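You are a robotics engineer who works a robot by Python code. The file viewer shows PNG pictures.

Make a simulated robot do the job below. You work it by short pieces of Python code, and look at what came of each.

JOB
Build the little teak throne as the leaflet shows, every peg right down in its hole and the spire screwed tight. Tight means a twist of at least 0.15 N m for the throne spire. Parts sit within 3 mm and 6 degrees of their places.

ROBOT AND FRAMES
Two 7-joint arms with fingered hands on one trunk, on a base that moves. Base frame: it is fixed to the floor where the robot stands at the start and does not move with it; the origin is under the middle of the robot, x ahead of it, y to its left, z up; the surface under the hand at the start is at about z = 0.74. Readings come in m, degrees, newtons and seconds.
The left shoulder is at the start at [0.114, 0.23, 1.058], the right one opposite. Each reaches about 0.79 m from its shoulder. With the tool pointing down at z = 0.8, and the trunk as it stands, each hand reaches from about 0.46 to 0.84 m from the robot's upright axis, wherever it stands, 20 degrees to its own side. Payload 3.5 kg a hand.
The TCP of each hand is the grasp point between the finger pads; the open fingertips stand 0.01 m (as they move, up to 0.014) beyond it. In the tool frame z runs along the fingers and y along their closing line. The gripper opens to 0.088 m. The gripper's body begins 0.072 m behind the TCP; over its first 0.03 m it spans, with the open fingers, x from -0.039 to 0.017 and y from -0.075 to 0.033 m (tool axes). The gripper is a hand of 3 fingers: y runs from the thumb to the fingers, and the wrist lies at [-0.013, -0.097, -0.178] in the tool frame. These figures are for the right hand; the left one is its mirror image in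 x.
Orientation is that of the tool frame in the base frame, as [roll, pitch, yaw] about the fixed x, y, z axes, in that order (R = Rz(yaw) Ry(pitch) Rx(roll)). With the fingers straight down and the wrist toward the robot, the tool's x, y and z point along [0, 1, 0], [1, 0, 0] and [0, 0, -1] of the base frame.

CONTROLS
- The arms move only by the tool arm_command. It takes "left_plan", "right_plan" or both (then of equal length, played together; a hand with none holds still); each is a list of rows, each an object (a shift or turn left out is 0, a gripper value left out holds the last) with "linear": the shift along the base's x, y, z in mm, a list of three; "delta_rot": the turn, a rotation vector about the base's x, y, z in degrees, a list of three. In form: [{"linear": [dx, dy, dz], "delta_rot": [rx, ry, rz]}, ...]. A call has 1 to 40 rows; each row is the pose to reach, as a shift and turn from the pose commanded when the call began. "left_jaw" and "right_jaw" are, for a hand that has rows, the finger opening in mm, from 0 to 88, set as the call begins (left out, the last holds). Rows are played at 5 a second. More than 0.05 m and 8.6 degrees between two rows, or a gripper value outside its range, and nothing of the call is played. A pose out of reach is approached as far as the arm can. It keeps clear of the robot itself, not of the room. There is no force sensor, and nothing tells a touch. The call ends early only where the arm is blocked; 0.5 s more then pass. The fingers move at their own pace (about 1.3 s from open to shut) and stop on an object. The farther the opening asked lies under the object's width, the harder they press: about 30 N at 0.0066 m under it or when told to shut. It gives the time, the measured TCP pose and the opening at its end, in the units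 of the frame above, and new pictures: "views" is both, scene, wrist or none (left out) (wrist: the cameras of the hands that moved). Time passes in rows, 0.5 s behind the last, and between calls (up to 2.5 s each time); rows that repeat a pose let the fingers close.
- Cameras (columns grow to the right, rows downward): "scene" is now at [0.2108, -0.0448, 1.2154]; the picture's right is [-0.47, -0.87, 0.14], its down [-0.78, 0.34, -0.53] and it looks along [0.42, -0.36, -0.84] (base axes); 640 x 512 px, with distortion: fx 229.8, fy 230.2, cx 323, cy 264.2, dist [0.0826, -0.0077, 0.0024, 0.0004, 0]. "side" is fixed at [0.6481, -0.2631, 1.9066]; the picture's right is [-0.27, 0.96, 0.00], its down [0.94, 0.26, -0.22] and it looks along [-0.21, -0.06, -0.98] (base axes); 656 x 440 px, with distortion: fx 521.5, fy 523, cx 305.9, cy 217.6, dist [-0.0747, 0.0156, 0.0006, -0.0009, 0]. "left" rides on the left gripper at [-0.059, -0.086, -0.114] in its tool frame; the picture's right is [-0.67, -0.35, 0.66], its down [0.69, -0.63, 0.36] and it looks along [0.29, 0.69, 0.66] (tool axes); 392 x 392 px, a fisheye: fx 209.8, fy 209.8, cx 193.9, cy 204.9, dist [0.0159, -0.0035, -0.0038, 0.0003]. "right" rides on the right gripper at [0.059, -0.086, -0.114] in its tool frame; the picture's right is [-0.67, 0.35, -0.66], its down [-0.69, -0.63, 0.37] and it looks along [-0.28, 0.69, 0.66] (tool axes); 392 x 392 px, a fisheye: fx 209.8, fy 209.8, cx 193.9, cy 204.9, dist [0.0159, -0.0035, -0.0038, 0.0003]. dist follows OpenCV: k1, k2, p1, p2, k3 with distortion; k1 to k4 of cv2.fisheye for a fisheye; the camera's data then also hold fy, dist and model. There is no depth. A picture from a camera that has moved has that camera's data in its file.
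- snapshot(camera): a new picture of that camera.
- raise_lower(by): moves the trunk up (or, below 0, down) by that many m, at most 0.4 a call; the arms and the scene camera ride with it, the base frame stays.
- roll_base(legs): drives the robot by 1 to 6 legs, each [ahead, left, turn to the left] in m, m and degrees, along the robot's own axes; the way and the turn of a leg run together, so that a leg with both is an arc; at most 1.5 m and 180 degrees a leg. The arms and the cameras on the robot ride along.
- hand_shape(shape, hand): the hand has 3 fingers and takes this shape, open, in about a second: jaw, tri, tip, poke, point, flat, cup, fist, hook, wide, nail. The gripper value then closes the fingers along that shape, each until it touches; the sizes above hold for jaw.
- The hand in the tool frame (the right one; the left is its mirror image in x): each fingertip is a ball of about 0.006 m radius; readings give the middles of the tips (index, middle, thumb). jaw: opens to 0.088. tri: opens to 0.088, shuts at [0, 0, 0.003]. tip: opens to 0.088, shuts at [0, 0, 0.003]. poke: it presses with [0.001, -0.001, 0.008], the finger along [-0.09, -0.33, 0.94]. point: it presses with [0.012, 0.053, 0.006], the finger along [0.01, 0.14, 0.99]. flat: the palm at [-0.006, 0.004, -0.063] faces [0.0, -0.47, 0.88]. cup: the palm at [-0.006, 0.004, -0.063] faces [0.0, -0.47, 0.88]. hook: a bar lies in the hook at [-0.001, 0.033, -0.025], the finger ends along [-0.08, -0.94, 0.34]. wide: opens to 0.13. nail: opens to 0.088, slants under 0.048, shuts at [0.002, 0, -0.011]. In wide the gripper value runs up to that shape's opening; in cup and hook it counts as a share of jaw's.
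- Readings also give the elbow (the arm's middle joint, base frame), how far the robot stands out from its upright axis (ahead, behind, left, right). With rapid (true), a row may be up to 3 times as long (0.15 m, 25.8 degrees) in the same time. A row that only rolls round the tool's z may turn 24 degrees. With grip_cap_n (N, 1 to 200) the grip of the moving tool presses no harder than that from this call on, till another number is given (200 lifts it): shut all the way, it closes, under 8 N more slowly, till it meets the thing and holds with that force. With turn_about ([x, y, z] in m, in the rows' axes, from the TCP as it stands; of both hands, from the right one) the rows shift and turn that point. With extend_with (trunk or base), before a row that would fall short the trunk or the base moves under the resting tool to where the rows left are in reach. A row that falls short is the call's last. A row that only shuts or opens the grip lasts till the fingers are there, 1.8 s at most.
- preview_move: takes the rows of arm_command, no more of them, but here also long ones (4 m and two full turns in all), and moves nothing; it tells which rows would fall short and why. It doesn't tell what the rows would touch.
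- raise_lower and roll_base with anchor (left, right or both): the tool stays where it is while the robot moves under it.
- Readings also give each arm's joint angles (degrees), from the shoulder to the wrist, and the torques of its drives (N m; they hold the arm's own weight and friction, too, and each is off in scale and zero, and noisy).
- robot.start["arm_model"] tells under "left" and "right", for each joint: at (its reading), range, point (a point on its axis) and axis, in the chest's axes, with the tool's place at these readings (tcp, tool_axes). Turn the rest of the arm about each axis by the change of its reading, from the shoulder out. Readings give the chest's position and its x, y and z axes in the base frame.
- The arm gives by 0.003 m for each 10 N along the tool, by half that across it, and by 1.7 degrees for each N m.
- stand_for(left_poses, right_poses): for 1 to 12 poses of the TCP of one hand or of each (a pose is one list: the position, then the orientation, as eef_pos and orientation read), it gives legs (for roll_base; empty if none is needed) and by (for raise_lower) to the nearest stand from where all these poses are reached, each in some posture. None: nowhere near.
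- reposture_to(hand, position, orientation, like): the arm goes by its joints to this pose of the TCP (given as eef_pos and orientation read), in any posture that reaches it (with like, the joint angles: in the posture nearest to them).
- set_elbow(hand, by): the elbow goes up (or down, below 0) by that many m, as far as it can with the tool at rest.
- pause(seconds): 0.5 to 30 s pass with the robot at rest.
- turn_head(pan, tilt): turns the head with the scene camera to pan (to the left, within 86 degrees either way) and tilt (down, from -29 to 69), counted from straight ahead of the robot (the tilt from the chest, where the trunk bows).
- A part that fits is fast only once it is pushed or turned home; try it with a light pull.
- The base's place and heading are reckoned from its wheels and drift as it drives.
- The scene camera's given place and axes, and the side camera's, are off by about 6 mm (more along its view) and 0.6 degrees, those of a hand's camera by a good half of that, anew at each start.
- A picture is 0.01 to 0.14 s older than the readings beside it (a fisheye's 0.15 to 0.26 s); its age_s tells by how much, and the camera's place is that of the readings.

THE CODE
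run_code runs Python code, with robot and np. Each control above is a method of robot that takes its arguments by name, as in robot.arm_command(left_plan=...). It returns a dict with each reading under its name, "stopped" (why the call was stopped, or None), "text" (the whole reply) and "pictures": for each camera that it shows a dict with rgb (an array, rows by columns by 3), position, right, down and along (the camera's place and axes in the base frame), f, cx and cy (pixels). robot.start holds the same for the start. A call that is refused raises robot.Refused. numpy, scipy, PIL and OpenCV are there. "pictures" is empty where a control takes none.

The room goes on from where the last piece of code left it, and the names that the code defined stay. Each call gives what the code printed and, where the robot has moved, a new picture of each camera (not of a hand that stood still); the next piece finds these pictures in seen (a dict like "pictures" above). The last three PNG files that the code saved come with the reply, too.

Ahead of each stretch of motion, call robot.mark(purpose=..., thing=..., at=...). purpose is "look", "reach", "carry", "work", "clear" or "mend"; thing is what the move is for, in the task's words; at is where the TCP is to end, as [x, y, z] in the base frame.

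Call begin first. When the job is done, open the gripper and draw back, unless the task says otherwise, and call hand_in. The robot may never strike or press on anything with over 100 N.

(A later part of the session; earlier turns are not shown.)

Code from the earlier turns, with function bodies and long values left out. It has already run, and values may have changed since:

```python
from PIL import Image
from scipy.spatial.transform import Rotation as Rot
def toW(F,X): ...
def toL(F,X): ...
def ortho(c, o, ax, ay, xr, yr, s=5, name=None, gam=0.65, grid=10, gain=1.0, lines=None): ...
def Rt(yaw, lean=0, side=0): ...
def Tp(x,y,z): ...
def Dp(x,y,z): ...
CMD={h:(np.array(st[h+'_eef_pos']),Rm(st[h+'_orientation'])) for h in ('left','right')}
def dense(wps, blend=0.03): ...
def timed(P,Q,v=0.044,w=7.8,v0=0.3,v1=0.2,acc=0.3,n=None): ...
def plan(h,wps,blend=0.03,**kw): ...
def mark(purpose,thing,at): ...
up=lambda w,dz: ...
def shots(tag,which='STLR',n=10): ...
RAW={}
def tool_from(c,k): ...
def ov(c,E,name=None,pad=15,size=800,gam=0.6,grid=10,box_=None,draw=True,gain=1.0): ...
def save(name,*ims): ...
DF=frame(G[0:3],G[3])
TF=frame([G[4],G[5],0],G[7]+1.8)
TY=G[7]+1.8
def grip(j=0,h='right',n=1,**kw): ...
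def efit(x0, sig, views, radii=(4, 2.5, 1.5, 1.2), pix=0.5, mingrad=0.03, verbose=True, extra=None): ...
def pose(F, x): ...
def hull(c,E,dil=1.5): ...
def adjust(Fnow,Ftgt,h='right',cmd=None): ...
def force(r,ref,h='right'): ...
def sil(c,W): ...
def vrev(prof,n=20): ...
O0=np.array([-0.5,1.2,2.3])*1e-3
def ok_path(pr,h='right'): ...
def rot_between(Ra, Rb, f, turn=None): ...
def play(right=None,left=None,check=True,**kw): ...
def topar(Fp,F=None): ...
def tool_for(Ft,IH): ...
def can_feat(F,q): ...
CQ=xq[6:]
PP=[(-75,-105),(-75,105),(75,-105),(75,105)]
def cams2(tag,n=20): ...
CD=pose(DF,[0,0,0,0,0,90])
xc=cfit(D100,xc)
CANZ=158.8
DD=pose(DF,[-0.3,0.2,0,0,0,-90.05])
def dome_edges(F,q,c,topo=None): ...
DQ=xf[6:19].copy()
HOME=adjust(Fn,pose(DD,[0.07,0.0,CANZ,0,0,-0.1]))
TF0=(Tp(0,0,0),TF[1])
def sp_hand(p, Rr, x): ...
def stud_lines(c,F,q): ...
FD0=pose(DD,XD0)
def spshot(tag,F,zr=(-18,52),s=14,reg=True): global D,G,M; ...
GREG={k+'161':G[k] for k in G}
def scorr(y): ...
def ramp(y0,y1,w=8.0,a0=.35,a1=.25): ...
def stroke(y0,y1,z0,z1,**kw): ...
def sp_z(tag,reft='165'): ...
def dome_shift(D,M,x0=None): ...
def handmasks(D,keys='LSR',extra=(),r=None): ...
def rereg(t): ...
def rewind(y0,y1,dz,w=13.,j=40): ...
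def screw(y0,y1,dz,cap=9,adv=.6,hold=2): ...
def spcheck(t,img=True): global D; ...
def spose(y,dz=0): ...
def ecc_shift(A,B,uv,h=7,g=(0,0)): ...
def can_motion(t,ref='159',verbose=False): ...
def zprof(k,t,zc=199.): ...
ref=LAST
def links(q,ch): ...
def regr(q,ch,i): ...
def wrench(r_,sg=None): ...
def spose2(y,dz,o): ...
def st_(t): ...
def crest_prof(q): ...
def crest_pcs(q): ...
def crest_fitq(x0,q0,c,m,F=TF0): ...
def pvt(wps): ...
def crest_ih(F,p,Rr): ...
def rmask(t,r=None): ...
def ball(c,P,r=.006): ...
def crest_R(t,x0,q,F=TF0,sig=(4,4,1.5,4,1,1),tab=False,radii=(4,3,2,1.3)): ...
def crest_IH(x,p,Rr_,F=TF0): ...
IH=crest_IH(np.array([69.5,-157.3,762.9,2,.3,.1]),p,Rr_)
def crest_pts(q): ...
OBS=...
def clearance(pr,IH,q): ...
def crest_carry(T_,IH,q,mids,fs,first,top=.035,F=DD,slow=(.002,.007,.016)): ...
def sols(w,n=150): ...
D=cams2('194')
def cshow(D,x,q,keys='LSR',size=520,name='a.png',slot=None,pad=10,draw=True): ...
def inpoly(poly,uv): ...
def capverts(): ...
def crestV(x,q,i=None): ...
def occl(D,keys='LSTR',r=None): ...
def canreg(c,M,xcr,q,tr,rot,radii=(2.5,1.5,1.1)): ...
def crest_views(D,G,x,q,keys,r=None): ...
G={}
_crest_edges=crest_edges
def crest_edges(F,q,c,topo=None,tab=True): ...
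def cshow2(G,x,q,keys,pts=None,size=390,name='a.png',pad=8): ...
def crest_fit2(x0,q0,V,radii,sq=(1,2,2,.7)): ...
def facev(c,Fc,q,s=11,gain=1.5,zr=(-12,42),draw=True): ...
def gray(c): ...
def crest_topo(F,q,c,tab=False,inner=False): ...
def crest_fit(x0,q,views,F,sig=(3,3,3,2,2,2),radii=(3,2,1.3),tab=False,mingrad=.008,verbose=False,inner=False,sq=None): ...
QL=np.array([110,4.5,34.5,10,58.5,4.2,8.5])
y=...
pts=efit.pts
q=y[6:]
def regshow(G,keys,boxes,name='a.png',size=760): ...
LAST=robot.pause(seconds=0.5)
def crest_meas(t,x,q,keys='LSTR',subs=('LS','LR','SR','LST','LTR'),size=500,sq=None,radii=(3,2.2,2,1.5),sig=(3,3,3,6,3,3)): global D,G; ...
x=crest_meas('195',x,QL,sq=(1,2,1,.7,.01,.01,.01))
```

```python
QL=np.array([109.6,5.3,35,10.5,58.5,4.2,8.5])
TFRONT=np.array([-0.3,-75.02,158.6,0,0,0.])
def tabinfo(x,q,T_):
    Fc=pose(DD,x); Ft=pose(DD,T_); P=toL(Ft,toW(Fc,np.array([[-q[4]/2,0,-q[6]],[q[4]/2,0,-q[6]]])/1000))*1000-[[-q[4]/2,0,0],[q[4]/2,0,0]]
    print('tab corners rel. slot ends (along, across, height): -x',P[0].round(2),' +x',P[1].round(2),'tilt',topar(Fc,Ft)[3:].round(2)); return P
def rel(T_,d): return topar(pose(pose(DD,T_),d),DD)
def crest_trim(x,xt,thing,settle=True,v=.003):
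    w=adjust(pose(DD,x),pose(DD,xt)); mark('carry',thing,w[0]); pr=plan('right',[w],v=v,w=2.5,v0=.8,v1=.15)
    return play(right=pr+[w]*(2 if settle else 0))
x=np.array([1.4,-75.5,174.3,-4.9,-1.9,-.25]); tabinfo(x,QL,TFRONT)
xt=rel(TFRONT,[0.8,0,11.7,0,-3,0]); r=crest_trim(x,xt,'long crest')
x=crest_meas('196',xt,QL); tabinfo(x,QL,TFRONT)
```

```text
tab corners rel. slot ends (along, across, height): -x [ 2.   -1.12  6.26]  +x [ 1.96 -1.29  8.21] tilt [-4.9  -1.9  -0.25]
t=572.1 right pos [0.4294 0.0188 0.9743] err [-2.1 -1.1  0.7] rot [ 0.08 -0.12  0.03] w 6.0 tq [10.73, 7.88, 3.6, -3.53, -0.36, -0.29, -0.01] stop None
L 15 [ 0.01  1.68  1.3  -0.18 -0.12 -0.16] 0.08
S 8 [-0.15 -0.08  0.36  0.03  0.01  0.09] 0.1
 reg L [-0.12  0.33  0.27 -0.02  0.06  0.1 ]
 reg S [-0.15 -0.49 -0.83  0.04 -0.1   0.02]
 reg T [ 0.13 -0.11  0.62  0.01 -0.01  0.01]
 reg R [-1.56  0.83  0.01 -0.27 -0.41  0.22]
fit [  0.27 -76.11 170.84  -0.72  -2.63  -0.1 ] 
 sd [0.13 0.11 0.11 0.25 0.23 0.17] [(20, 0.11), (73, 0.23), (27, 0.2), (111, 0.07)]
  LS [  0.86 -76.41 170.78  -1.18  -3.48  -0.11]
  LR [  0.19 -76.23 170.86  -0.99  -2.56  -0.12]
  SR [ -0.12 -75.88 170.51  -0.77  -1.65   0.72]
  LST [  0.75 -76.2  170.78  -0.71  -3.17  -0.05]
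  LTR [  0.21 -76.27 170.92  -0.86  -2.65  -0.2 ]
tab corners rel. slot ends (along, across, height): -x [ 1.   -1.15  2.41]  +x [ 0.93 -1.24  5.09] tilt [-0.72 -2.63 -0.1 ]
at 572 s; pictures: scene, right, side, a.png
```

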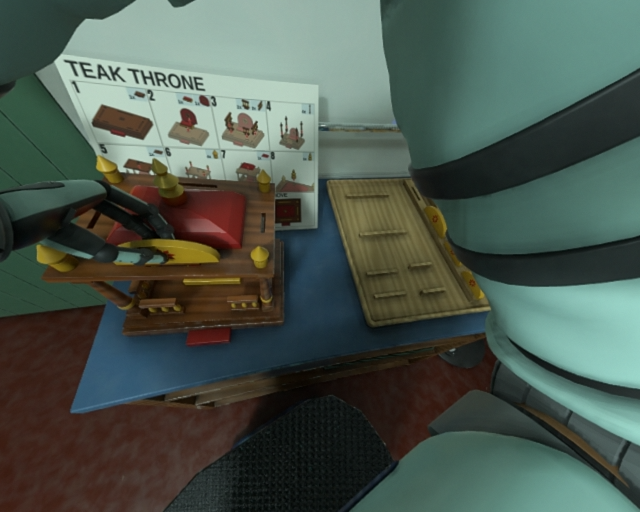

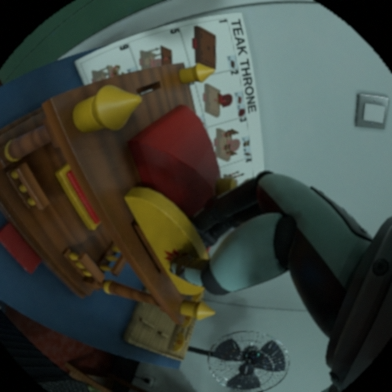

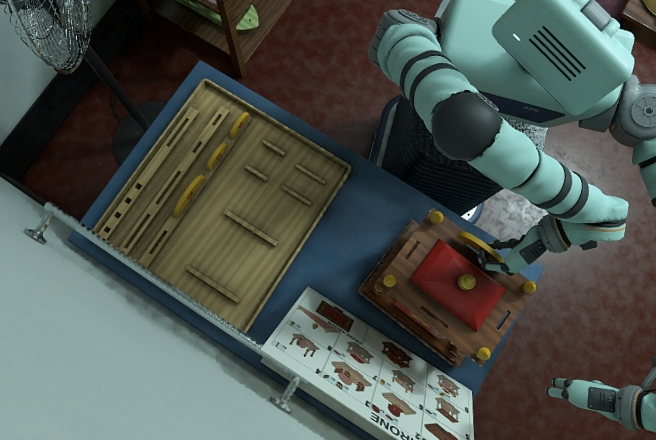

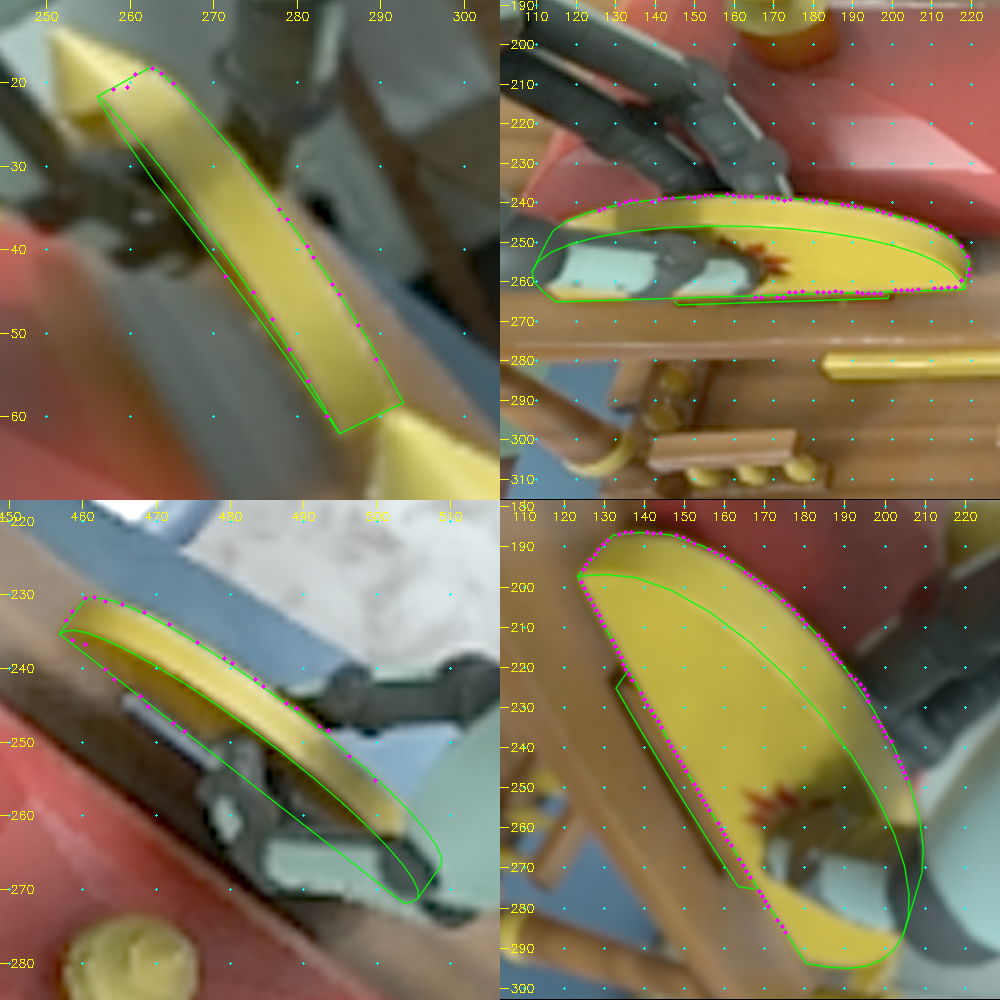

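```python
def slotview(G,T_,q,x=None,keys='SR',name='b.png',s=12,yr=(-10,14)):
    Ft=pose(DD,T_); ims=[]
    for k in keys:
        c=G[k]; L_=[np.array([[-1,-1],[1,-1],[1,1],[-1,1],[-1,-1]])*[q[4]/2+.4,2.4]]
        if x is not None:
            for e in crest_edges(pose(DD,x),q,c)[0]:
                a=toL(Ft,e); cl=toL(Ft,c.p); L_.append((cl+(a-cl)*(cl[2]/(cl[2]-a[:,2]))[:,None])[:,:2]*1000)
        ims.append(np.vstack([ortho(c,Ft[0],Ft[1][:,0],Ft[1][:,1],(-q[4]/2-22,q[4]/2+22),yr,s=s,gain=1.7,grid=5,lines=l) for l in (None,L_)]))
    Image.fromarray(np.vstack(ims)).save(name)
xt=rel(TFRONT,[0.8,0,11.0,0,-3,0]); r=crest_trim(x,xt,'long crest')
x=crest_meas('197',xt,QL); tabinfo(x,QL,TFRONT); slotview(G,TFRONT,QL,x,s=10)
```

```text
t=573.0 right pos [0.4317 0.0199 0.9728] err [-0.5  0.4  0.4] rot [-0.13  0.03 -0.16] w 6.0 tq [10.56, 7.78, 3.46, -3.25, -0.4, -0.3, 0.0] stop None
L 15 [-0.09  1.48  1.02 -0.18 -0.14 -0.14] 0.07
S 8 [-0.08  0.07  0.35  0.01  0.01  0.08] 0.11
 reg L [ 0.07  0.48  0.35 -0.04  0.11  0.1 ]
 reg S [-0.71 -0.39 -0.41  0.01 -0.1   0.05]
 reg T [ 0.11 -0.09  0.6   0.01 -0.01  0.01]
 reg R [-2.33 -0.37 -0.12 -0.2  -0.55  0.2 ]
fit [  0.38 -74.08 169.75   0.67  -3.41  -0.21] 
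 sd [0.13 0.11 0.12 0.25 0.23 0.18] [(21, 0.13), (72, 0.15), (27, 0.23), (110, 0.09)]
  LS [  0.05 -73.78 169.52   1.15  -3.28  -0.04]
  LR [  0.41 -74.09 169.66   0.14  -3.28  -0.12]
  SR [ -0.34 -74.23 169.85   0.8   -2.22   0.85]
  LST [  0.07 -73.8  169.64   1.32  -3.56  -0.21]
  LTR [  0.43 -74.16 169.75   0.34  -3.43  -0.27]
tab corners rel. slot ends (along, across, height): -x [1.24 1.15 0.92]  +x [1.13 0.91 4.4 ] tilt [ 0.67 -3.41 -0.21]
at 573 s; pictures: scene, side, a.png, b.png
```

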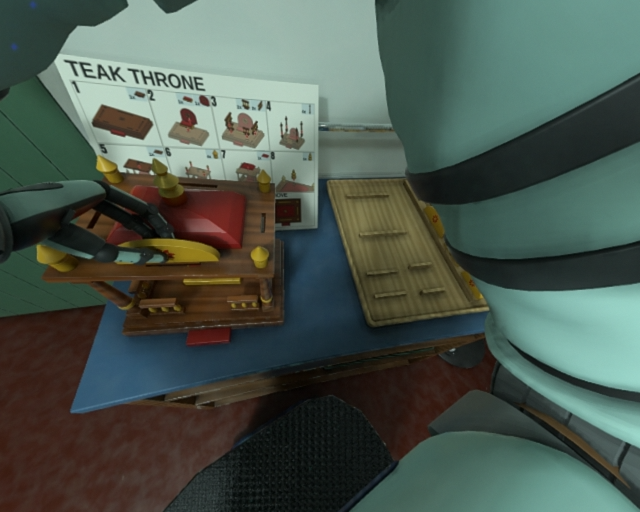

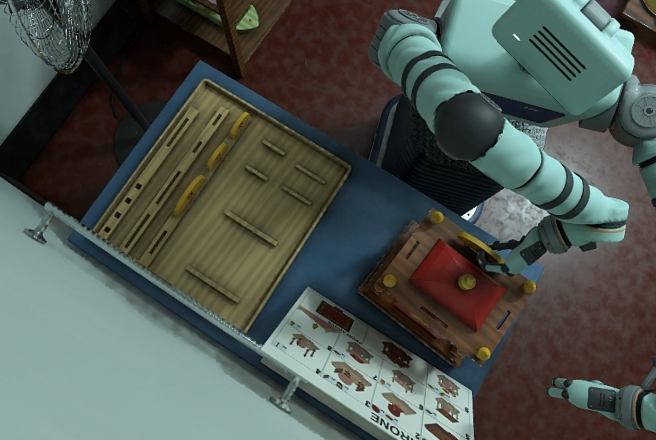

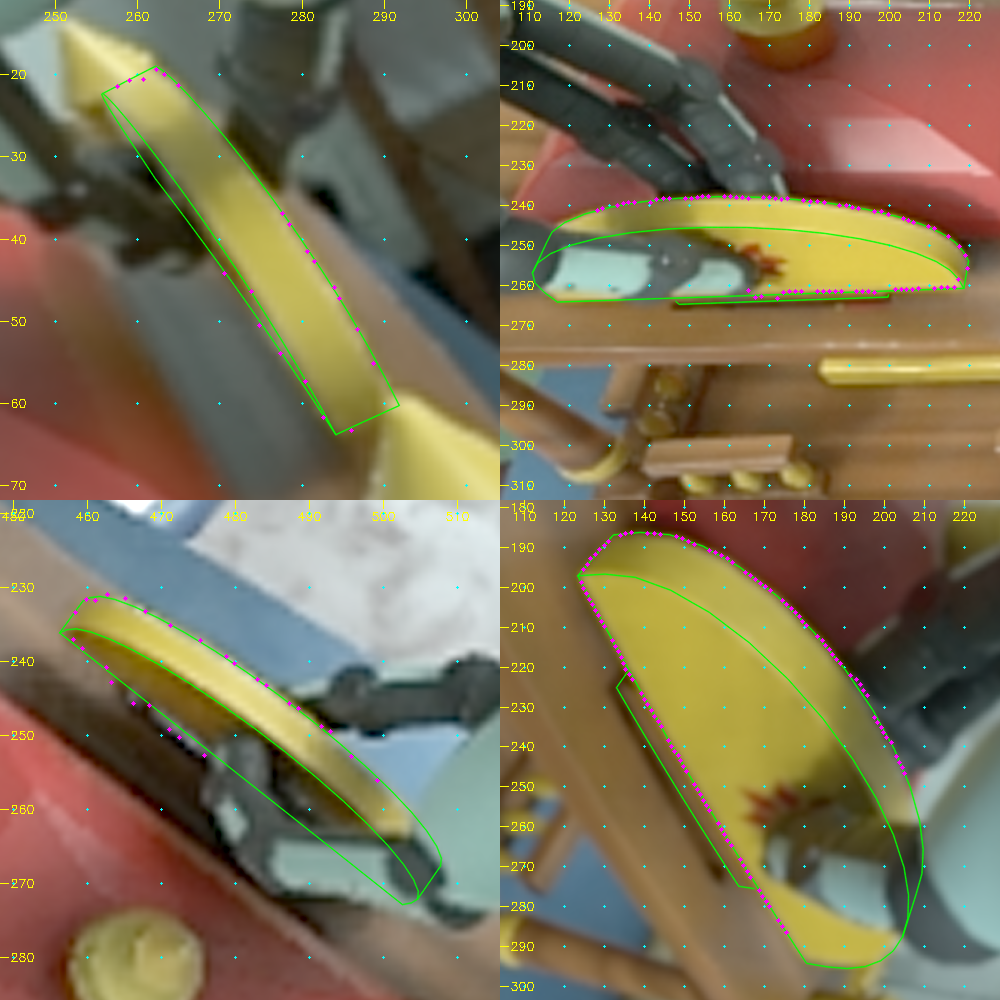

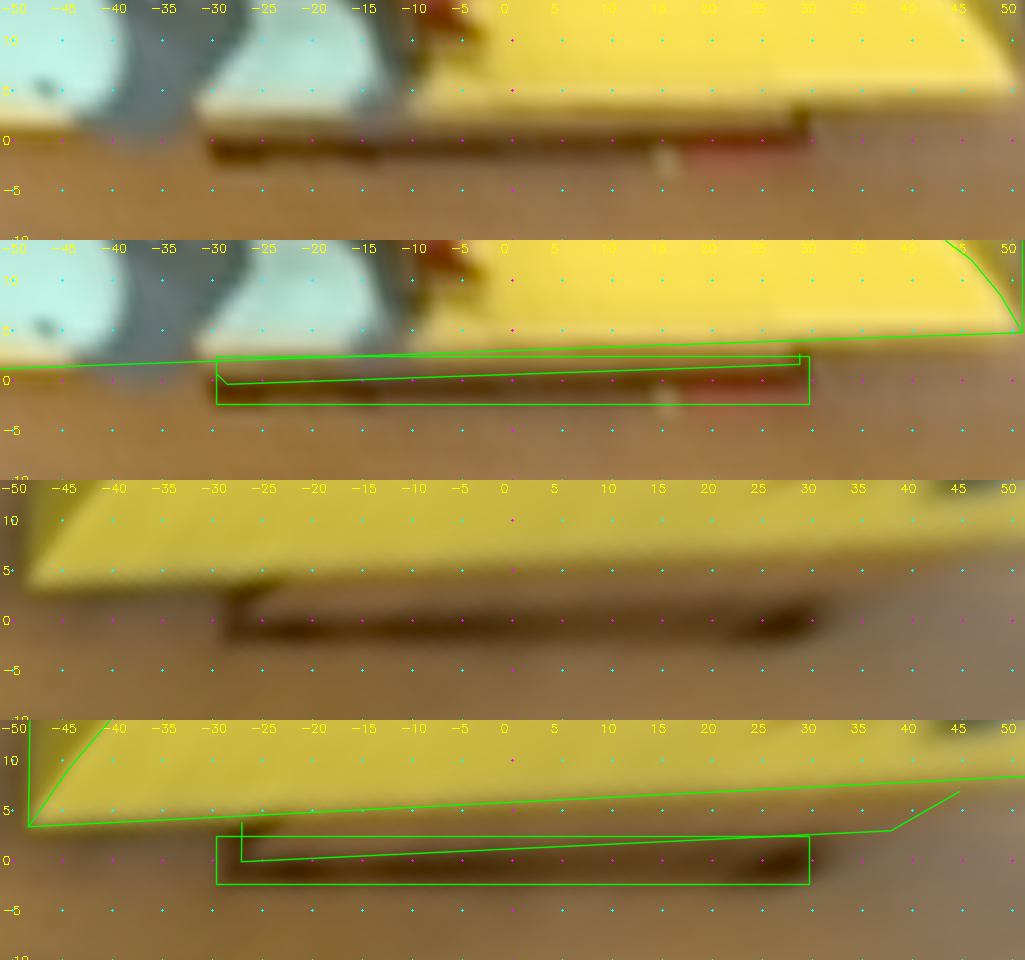

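```python
def corner_pose(T_,q,along,across,h,rx,ry,sx=-1,sy=-1):
    # crest pose with tab corner (sx,sy) at its slot corner + (along, across), h over the rim
    Ft=pose(DD,T_); Rr=Rot.from_euler('xy',[rx,ry],degrees=True).as_matrix(); P=np.array([sx*q[4]/2,sy*q[5]/2,-q[6]])
    o=np.array([sx*q[4]/2+along,sy*q[5]/2+across,h])-Rr@P; return (toW(Ft,o/1000),Ft[1]@Rr)
def slide_in(x,T_,q,thing,sx=-1,sy=-1,lean=6.,tilt=3.,start=1.3,end=-1.6,run=True):
    global HOME,ref
    Fn=pose(DD,x); ref=LAST; HOME=adjust(Fn,pose(DD,T_))
    seq=[(1.4,start,1.0,.55,1),(1.4,start,.8,1,1),(1.4,start*.9,-.4,1,1),(1.4,start*.35,-1.2,1,1),(1.2,end*.35,-1.6,1,1),(.8,end,-2.0,1,1),(-.3,end*.8,-2.9,.6,1),(-.8,end*.4,-4.3,.25,.85),(-.4,0,-5.6,0,.6)]
    pr=[adjust(Fn,corner_pose(T_,q,-sx*a,-sy*c,h,-sy*lean*fl,sx*tilt*ft,sx,sy)) for a,c,h,fl,ft in seq]; pr.append(pr[-1])
    if not run: return pr
    mark('carry',thing,HOME[0]); r=play(right=pr); print('wrench',wrench(r)[0],'vs hover',force(r,ref)); return topar(corner_pose(T_,q,sx*.4,0,-5.6,0,sx*tilt*.6,sx,sy),DD)
pr=slide_in(x,TFRONT,QL,'long crest',run=False); print(ok_path(pr+[HOME,up(HOME,-.004)]))
xe=slide_in(x,TFRONT,QL,'long crest')
x=crest_meas('198',xe,QL); tabinfo(x,QL,TFRONT); slotview(G,TFRONT,QL,x,s=10); print(can_motion('198'))
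```

```text
(True, 'every row is in reach')
t=575.5 right pos [0.4328 0.0192 0.9636] err [ 0.9 -1.2 -1.5] rot [-0.19  0.11  0.17] w 6.0 tq [10.54, 7.77, 3.55, -3.16, -0.4, -0.24, 0.01] stop None
wrench [-0.19 -0.66 -0.38  0.19 -0.04  0.1 ] vs hover [-0.25 -0.08 -0.19  0.06 -0.04  0.05]
L 15 [ 0.1   1.45  1.08 -0.19 -0.11 -0.17] 0.07
S 8 [-0.13 -0.1   0.44  0.02  0.01  0.1 ] 0.09
 reg L [ 0.05  0.37  0.4  -0.03  0.11  0.09]
 reg S [-0.4  -0.68 -0.91  0.04 -0.13  0.08]
 reg T [ 0.17 -0.18  0.58  0.01 -0.01  0.01]
 reg R [-2.8   1.67  1.93  0.06 -0.31 -0.08]
fit [  0.05 -75.24 161.33  -1.58  -1.31   0.58] 
 sd [0.16 0.12 0.13 0.28 0.27 0.2 ] [(18, 0.49), (71, 0.35), (27, 0.25), (107, 0.24)]
  LS [ -0.14 -74.91 162.41   0.03  -1.72   0.2 ]
  LR [  0.24 -76.16 161.88  -1.35  -1.97  -0.78]
  SR [ -1.71 -74.38 159.99  -1.85   2.74   3.84]
  LST [ -0.35 -74.75 162.19   0.01  -1.48   0.39]
  LTR [  0.06 -75.67 161.38  -1.43  -1.19  -0.02]
tab corners rel. slot ends (along, across, height): -x [ 0.55 -0.76 -6.43]  +x [ 0.54 -0.15 -5.1 ] tilt [-1.58 -1.31  0.58]
(array([ 0.41,  0.45,  0.17, -0.32]), 7, np.float64(0.05))
at 575 s; pictures: scene, right, side, a.png, b.png
```

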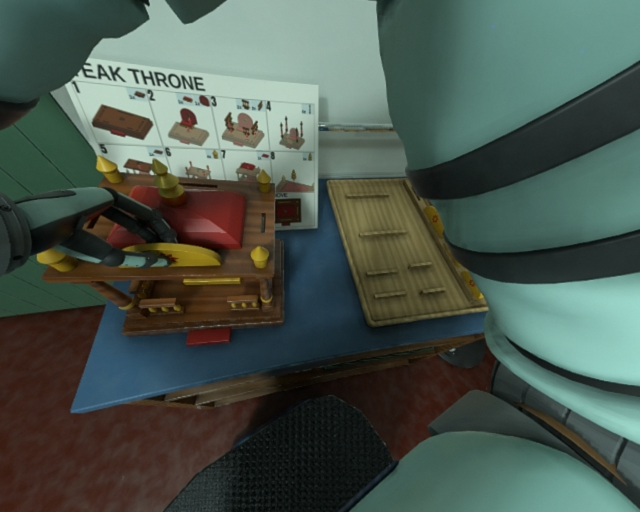

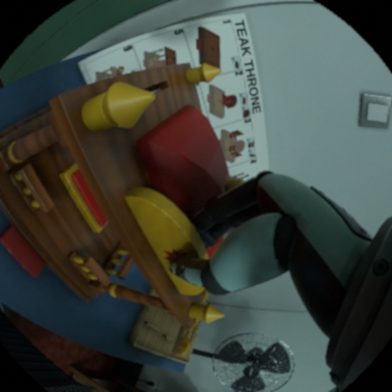

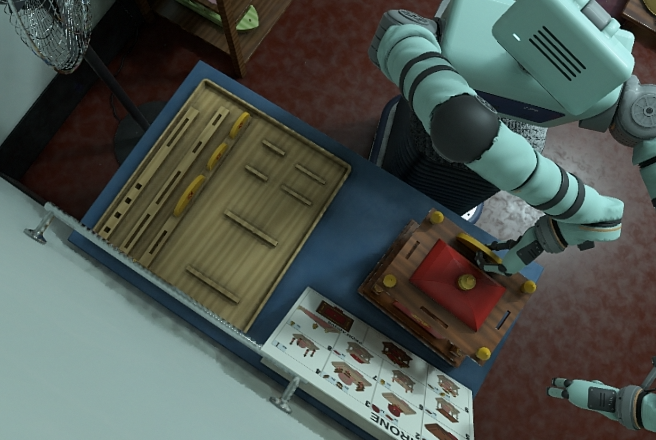

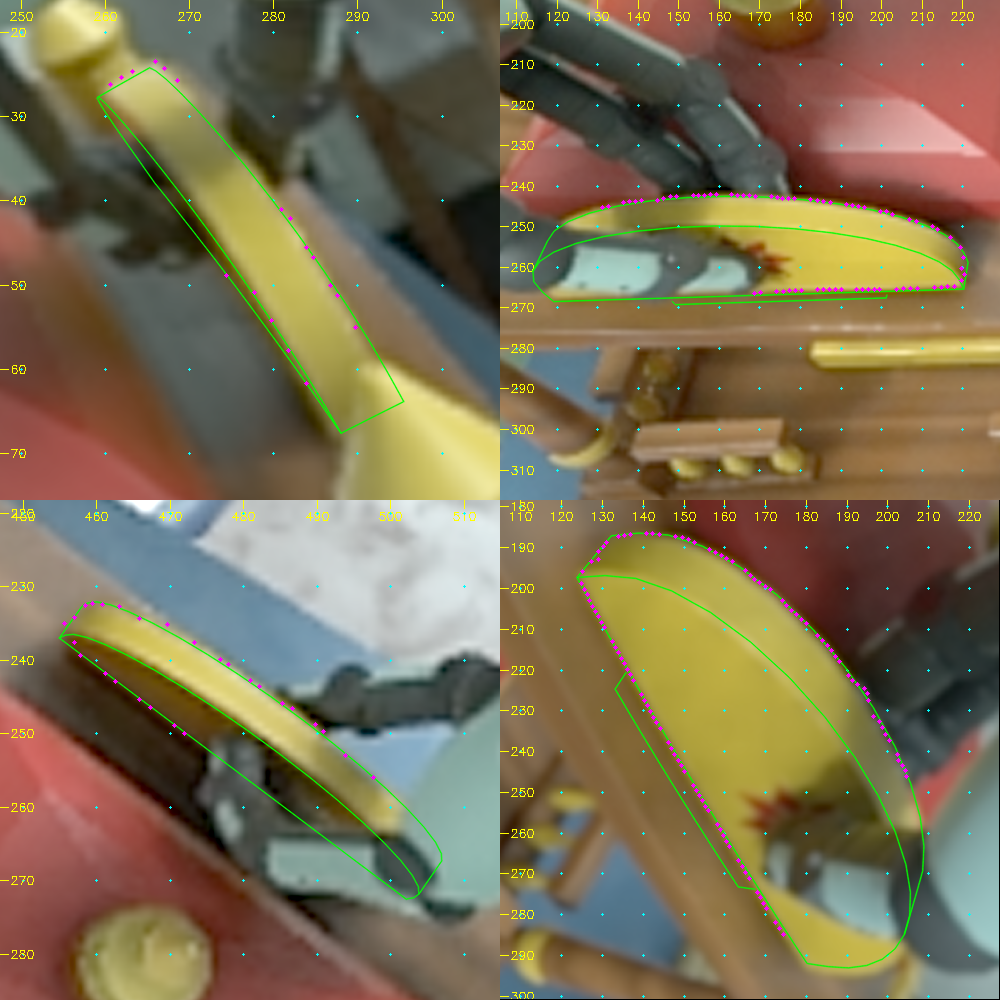

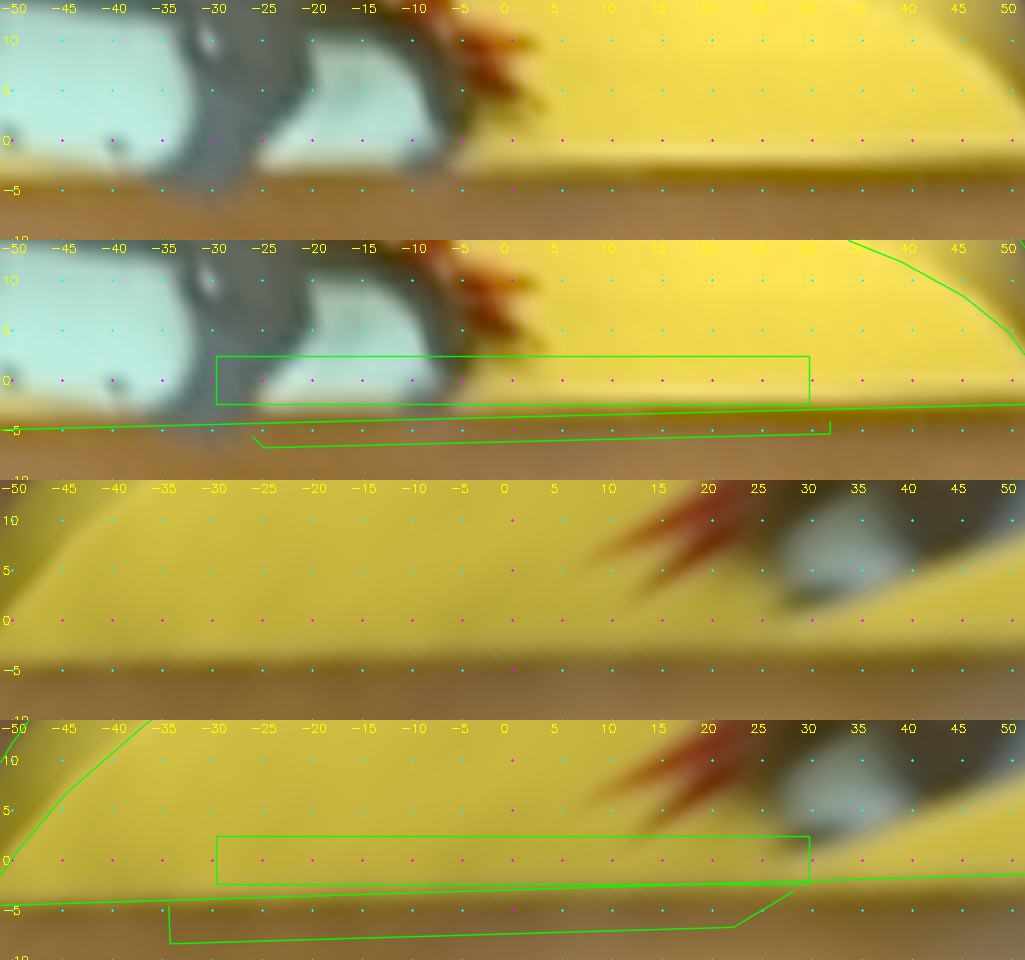

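```python
def crest_home(T_,thing,z0=3.0,press=3.5):
    mark('work',thing,HOME[0]); r=play(right=[up(HOME,z/1000) for z in (z0*.5,0,-press*.6,-press)]); print('wrench',wrench(r)[0]); return r
r=crest_home(TFRONT,'long crest')
x=crest_meas('199',TFRONT,QL,subs=('LST',)); tabinfo(x,QL,TFRONT); print(can_motion('199'))
```

```text
t=576.5 right pos [0.4313 0.0201 0.9593] err [-0.   0.9  1.5] rot [-0.18 -0.13  0.06] w 6.5 tq [8.44, 5.62, 2.72, -2.45, -0.05, 0.32, 0.03] stop None
wrench [ 0.45 -0.06 -7.02  0.02 -0.03  0.07]
L 14 [ 0.31  1.84  1.3  -0.21 -0.1  -0.18] 0.06
S 9 [-0.36  0.3   0.08 -0.   -0.01  0.06] 0.12
 reg L [ 0.2   0.39  0.29 -0.03  0.1   0.05]
 reg S [-0.42 -0.66 -0.5   0.   -0.13  0.11]
 reg T [ 0.17 -0.12  0.6   0.01 -0.01  0.  ]
 reg R [-3.24  0.87  1.76  0.07 -0.36 -0.08]
fit [  0.04 -75.43 159.62  -2.59   0.33   0.78] 
 sd [0.15 0.13 0.13 0.29 0.26 0.2 ] [(17, 0.36), (69, 0.31), (27, 0.19), (107, 0.19)]
  LST [ -0.31 -74.81 160.12  -0.82  -0.38   0.56]
tab corners rel. slot ends (along, across, height): -x [ 0.3  -1.19 -7.29]  +x [ 0.29 -0.4  -7.64] tilt [-2.59  0.33  0.78]
(array([ 0.4 ,  0.35,  0.23, -0.41]), 7, np.float64(0.05))
at 576 s; pictures: scene, right, side, a.png
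```

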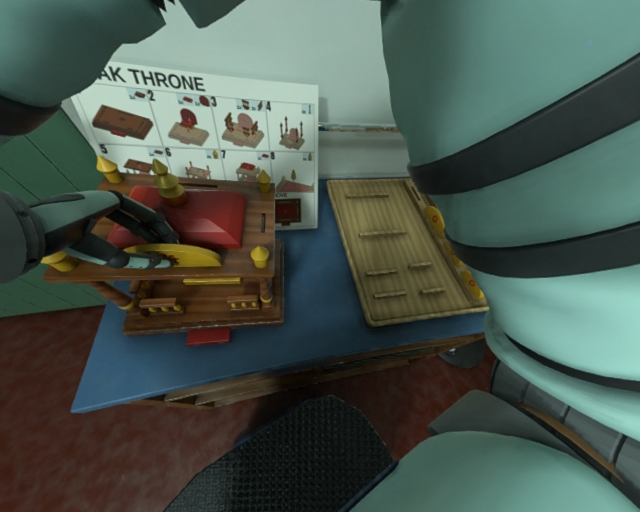

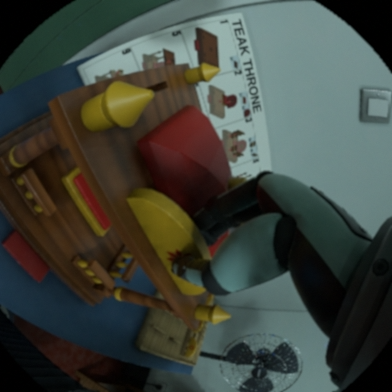

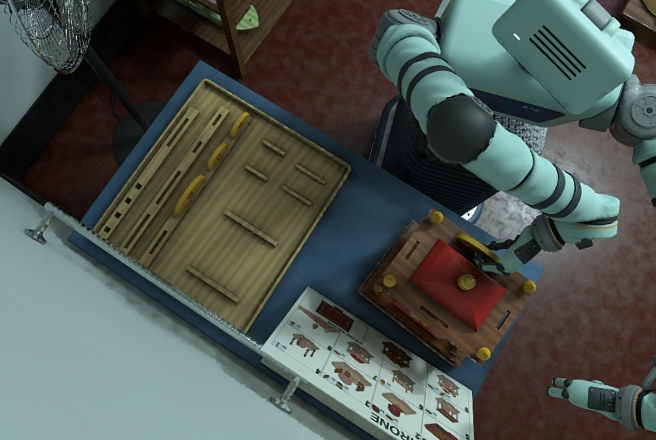

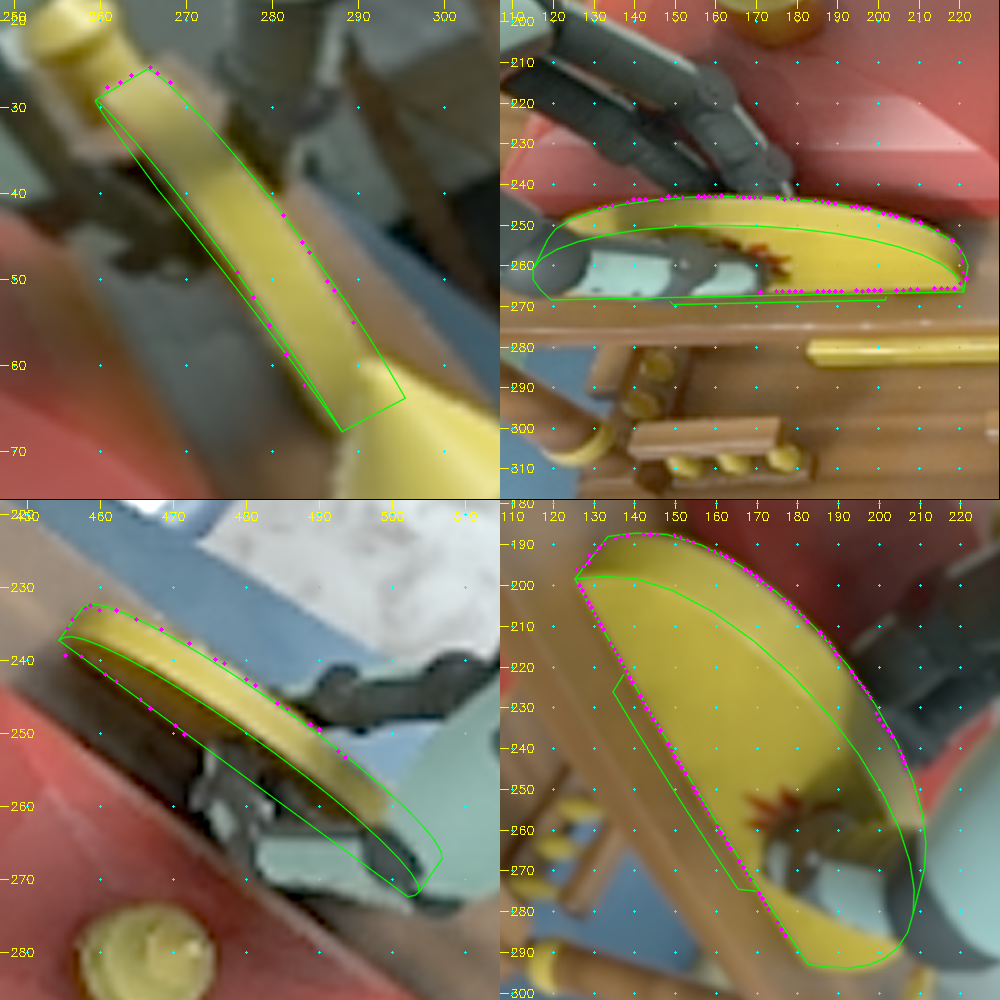

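```python
PLACED=[(TFRONT.copy(),QL.copy())]
OBS+=[(Dp(-75,y_,z_),r_) for y_,z_,r_ in ((0,186,.009),(20,184,.009),(-20,184,.009),(38,176,.009),(-38,176,.009),(50,167,.007),(-50,167,.007))]
TBACK=np.array([-0.3,74.98,159.2,0,0,0.]); TLEFT=np.array([-105.3,0,158.85,0,0,90.]); TRIGHT=np.array([104.7,0,158.95,0,0,90.])
p,Rr_=tool_from(RAW['R197'],'R'); IH197=crest_IH(np.array([0.38,-74.08,169.75,.67,-3.41,-.21]),p,Rr_,DD)
print('in-hand',(IH197[0]*1000).round(1),Rot.from_matrix(IH197[1]@IH[1].T).as_rotvec(degrees=True).round(1))
for rx in (-6,0,6):
    tg=tool_for(pose(DD,TBACK+[0,0,0 if rx==0 else 8,rx,0,0]),IH197); print(rx,clearance([(tg[0]-O0,tg[1])],IH197,QL*[.1,1,1,1,.1,1,.01]))
c0=CMD['right']; Rr=Rt(TY+90,-4,-31); XG=Tp(-56,-156.0,784.5); g=XG-O0
wps=[c0,up(c0,.052),(np.array([.46,-.20,1.025]),rot_between(c0[1],Rr,.3)),(np.array([.47,-.46,.92]),rot_between(c0[1],Rr,.85)),(g+[0,0,.06],Rr),(g+[0,0,.016],Rr)]
pr=[c0]+timed(*dense(wps,[.02,.1,.08,.025]),v0=.4,v1=.04); pr.append(pr[-1]); print(len(pr),ok_path(pr+[(g,Rr)]))
print(clearance(pr[:14],IH197,QL*.01)); print(Rot.from_matrix(Rr.T@Rt(TY+90,0,-31)).as_rotvec(degrees=True).round(1), (TF[1].T@Rr).round(2))
```

```text
in-hand [ 8.8 -3.2 19.7] [ 4.6 -1.7 -1.9]
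-6 [(31, 999, 8)]
0 [(25, 999, 0)]
6 [(20, 999, 8)]
23 (True, 'every row is in reach')
[(-3, 999, -1), (-4, 999, 14), (6, 999, 42), (21, 999, 47), (28, 999, 42), (58, 999, 60), (64, 999, 83), (70, 999, 118), (86, 255, 999), (109, 236, 999), (135, 220, 999), (163, 205, 999), (196, 190, 999), (232, 177, 999)]
[-3.4 -0.   2.1] [[-0.86  0.    0.52]
 [-0.04  1.   -0.06]
 [-0.51 -0.07 -0.86]]
at 576 s; pictures: scene, side
```

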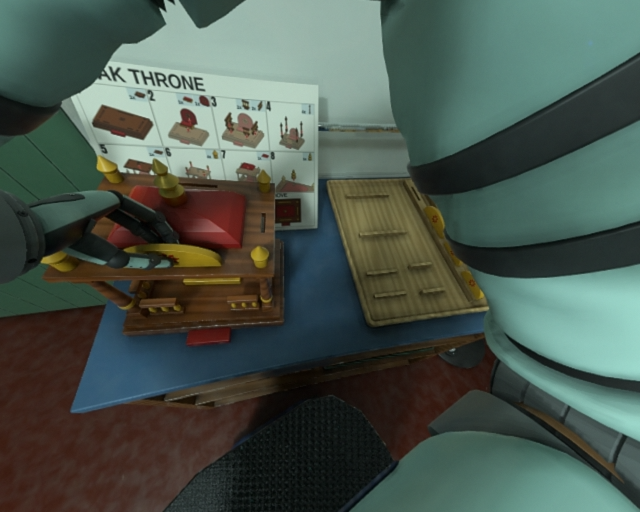

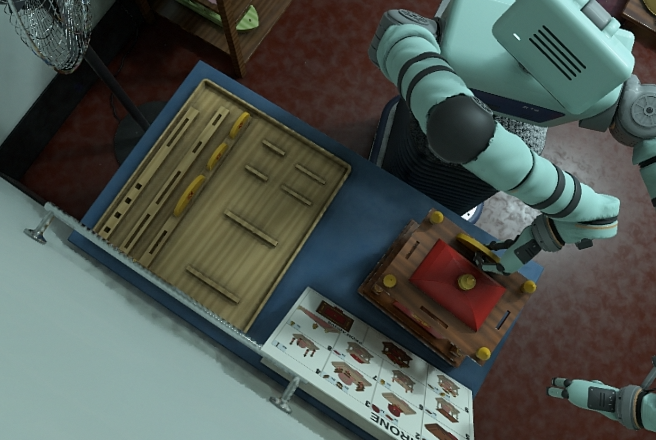

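```python
Rr=Rt(TY+90,4,-31); XG=Tp(-56,-155.0,784.5); g=XG-O0
wps=[c0,up(c0,.052),(np.array([.46,-.20,1.025]),rot_between(c0[1],Rr,.3)),(np.array([.47,-.46,.92]),rot_between(c0[1],Rr,.85)),(g+[0,0,.055],Rr),(g,Rr)]
pr=[c0,up(c0,.002)]+timed(*dense([up(c0,.002)]+wps[1:],[.02,.1,.08,.025]),v0=.4,v1=.04); pr.append(pr[-1]); print(len(pr),ok_path(pr))
mark('clear','long crest',up(c0,.05)[0]); mark('reach','long crest',XG); r=play(right=pr,rj=26); print(r['right_joint angles'],r['right_elbow'],r['right_fingertips'])
def crest_R(t,x0,q,F=TF0,sig=(4,4,1.5,4,1,1),tab=False,radii=(4,3,2,1.3),inner=True):
    C=shots(t,'R',15); c=C['R']; p,Rr_=tool_from(RAW['R'+t],'R')
    x=crest_fit(np.array(x0,float),q,[(c,rmask(t))],F,sig=sig,radii=radii,tab=tab,inner=inner); print(t,x.round(2),'tcp in crest',(toL(pose(F,x),p)*1000).round(1))
    save('a.png',ov(c,crest_edges(pose(F,x),q,c,tab=tab)[0]+[(ball(c,p+Rr_@t_),(0,255,255)) for t_ in np.array(LAST['right_fingertips'])],size=750,gain=1.7,pad=15)); return x,p,Rr_
x,p,Rr_=crest_R('200',[-54.4,-156.3,762.3,0,0,.3],QL,sig=(4,4,2,.7,.7,1),radii=(5,3,2,1.3))
D=cams2('200'); G={}
for k,tr,rot in (('L',1,.15),('S',1,.15),('T',1,.05)): G[k],e=canreg(D[k],[],None,None,tr,rot); print(k,e.round(2))
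print('front crest',crest_fit(TFRONT+[0,0,.5,0,0,0],QL,[(G[k],[hull(G[k],sil(G[k],[v]),1.5) for v in capverts()]) for k in 'LST'],DD,sig=(3,3,3,3,3,3),radii=(2,1.5)).round(2))
Image.fromarray(np.vstack([facev(G[k],pose(DD,TFRONT),QL,s=10) for k in 'ST'])).save('b.png')
```

```text
24 (True, 'every row is in reach')
t=583.5 right pos [ 0.4371 -0.593   0.7828] err [-0.1 -1.6  0.6] rot [-0.14  0.28 -0.27] w 24.9 tq [4.14, 12.36, 2.63, 4.16, 0.26, 0.48, -0.02] stop None
[18.2, 47.3, 53.3, 78.1, 125.1, -128.3, -62.5] [0.1418, -0.4732, 0.8377] [[0.0074, 0.0178, 0.0039], [-0.0078, 0.0194, 0.0019], [0.0003, -0.0195, 0.0016]]
200 [ -53.61 -153.29  761.7    -0.46   -0.77   -0.08] tcp in crest [-1.  -3.5 21.3]
L 14 [-0.38  0.46 -0.24 -0.1  -0.07 -0.14] 0.05
S 12 [-0.64  0.41  0.03  0.   -0.06  0.03] 0.11
L [ 0.01  0.09  0.04 -0.02  0.    0.01]
S [-0.39 -0.76 -0.46 -0.04 -0.08  0.15]
T [ 0.42 -0.3   0.87  0.01 -0.01  0.02]
front crest [ -0.17 -74.7  159.97  -0.42  -0.31   0.23]
at 583 s; pictures: scene, right, side, a.png, b.png
```

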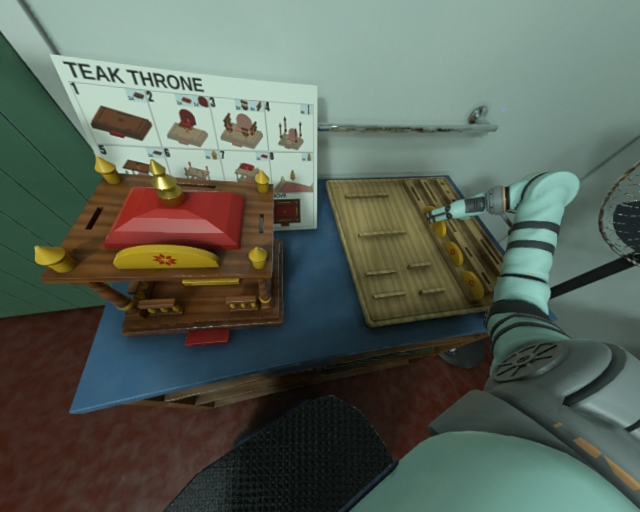

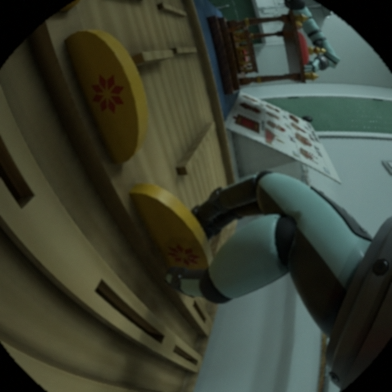

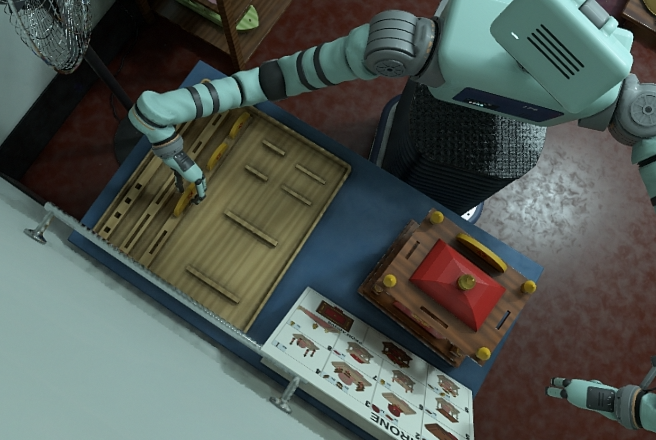

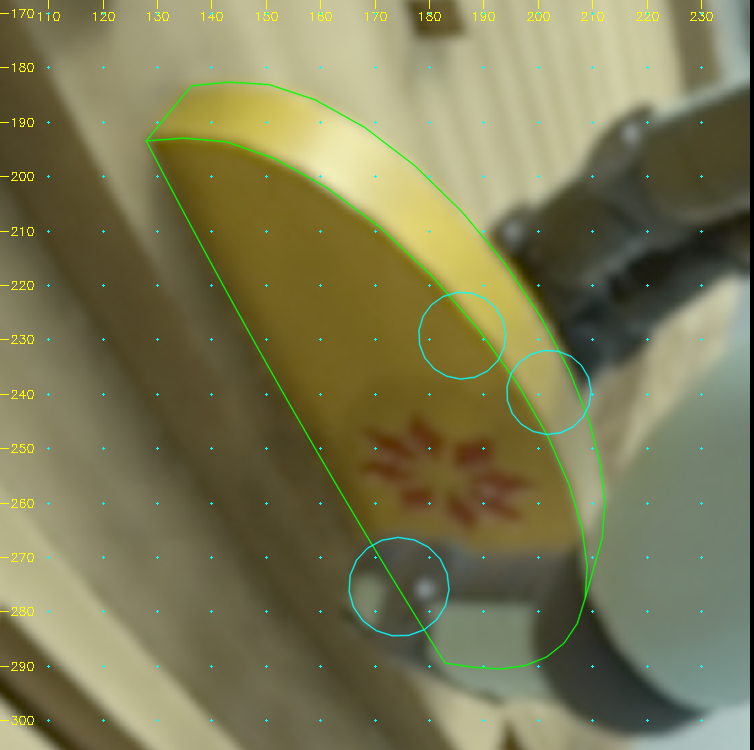

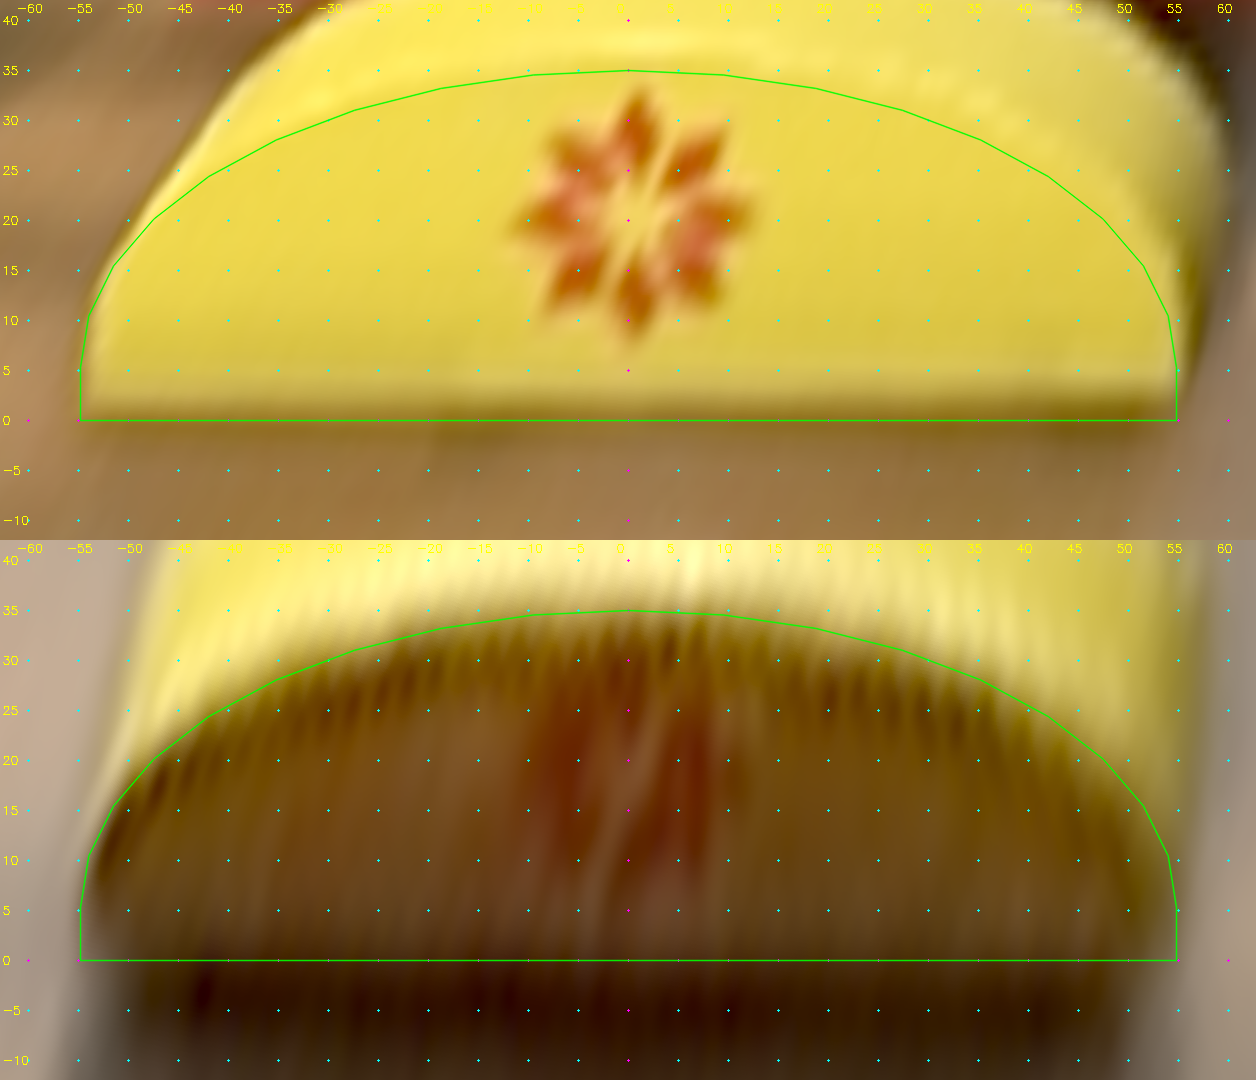

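```python
def centre_grip(t,x,q,p,want,thing,tol=1.6):
    d=toW(pose(TF0,x),np.array([want])/1000)[0]-p
    w=(CMD['right'][0]+d,CMD['right'][1]); mark('reach',thing,p+d); r=play(right=plan('right',[w],v=.003,v0=.9,v1=.3)+[w],quiet=True)
    x,p,Rr_=crest_R(t+'a',x,q,sig=(4,4,2,.7,.7,1)); e=toL(pose(TF0,x),p)*1000-want
    if abs(e[1])>tol: print('off',e); return None
    r=grip(0,grip_cap_n=7); return crest_R(t,x,q)
res=centre_grip('201',x,QL,p,np.array([-1,1.3,21.3]),'long crest')
```

```text
201a [ -51.3  -153.8   758.74   -0.65   -1.45    0.23] tcp in crest [-2.8  1.8 22.6]
t=585.8 right pos [ 0.4379 -0.5867  0.783 ] err [-0.8  0.1  0.8] rot [-0.14  0.28 -0.27] w 5.2 tq [4.4, 12.3, 2.69, 4.02, 0.49, 0.53, -0.01] stop None
tips [[6.7, 6.3, 3.4], [-7.9, 7.9, 3.5], [-0.6, -12.2, 2.4]]
201 [ -53.51 -158.49  760.38   -9.54   -0.95   -1.12] tcp in crest [-0.9  2.7 21.5]
at 586 s; pictures: scene, right, side, a.png
```

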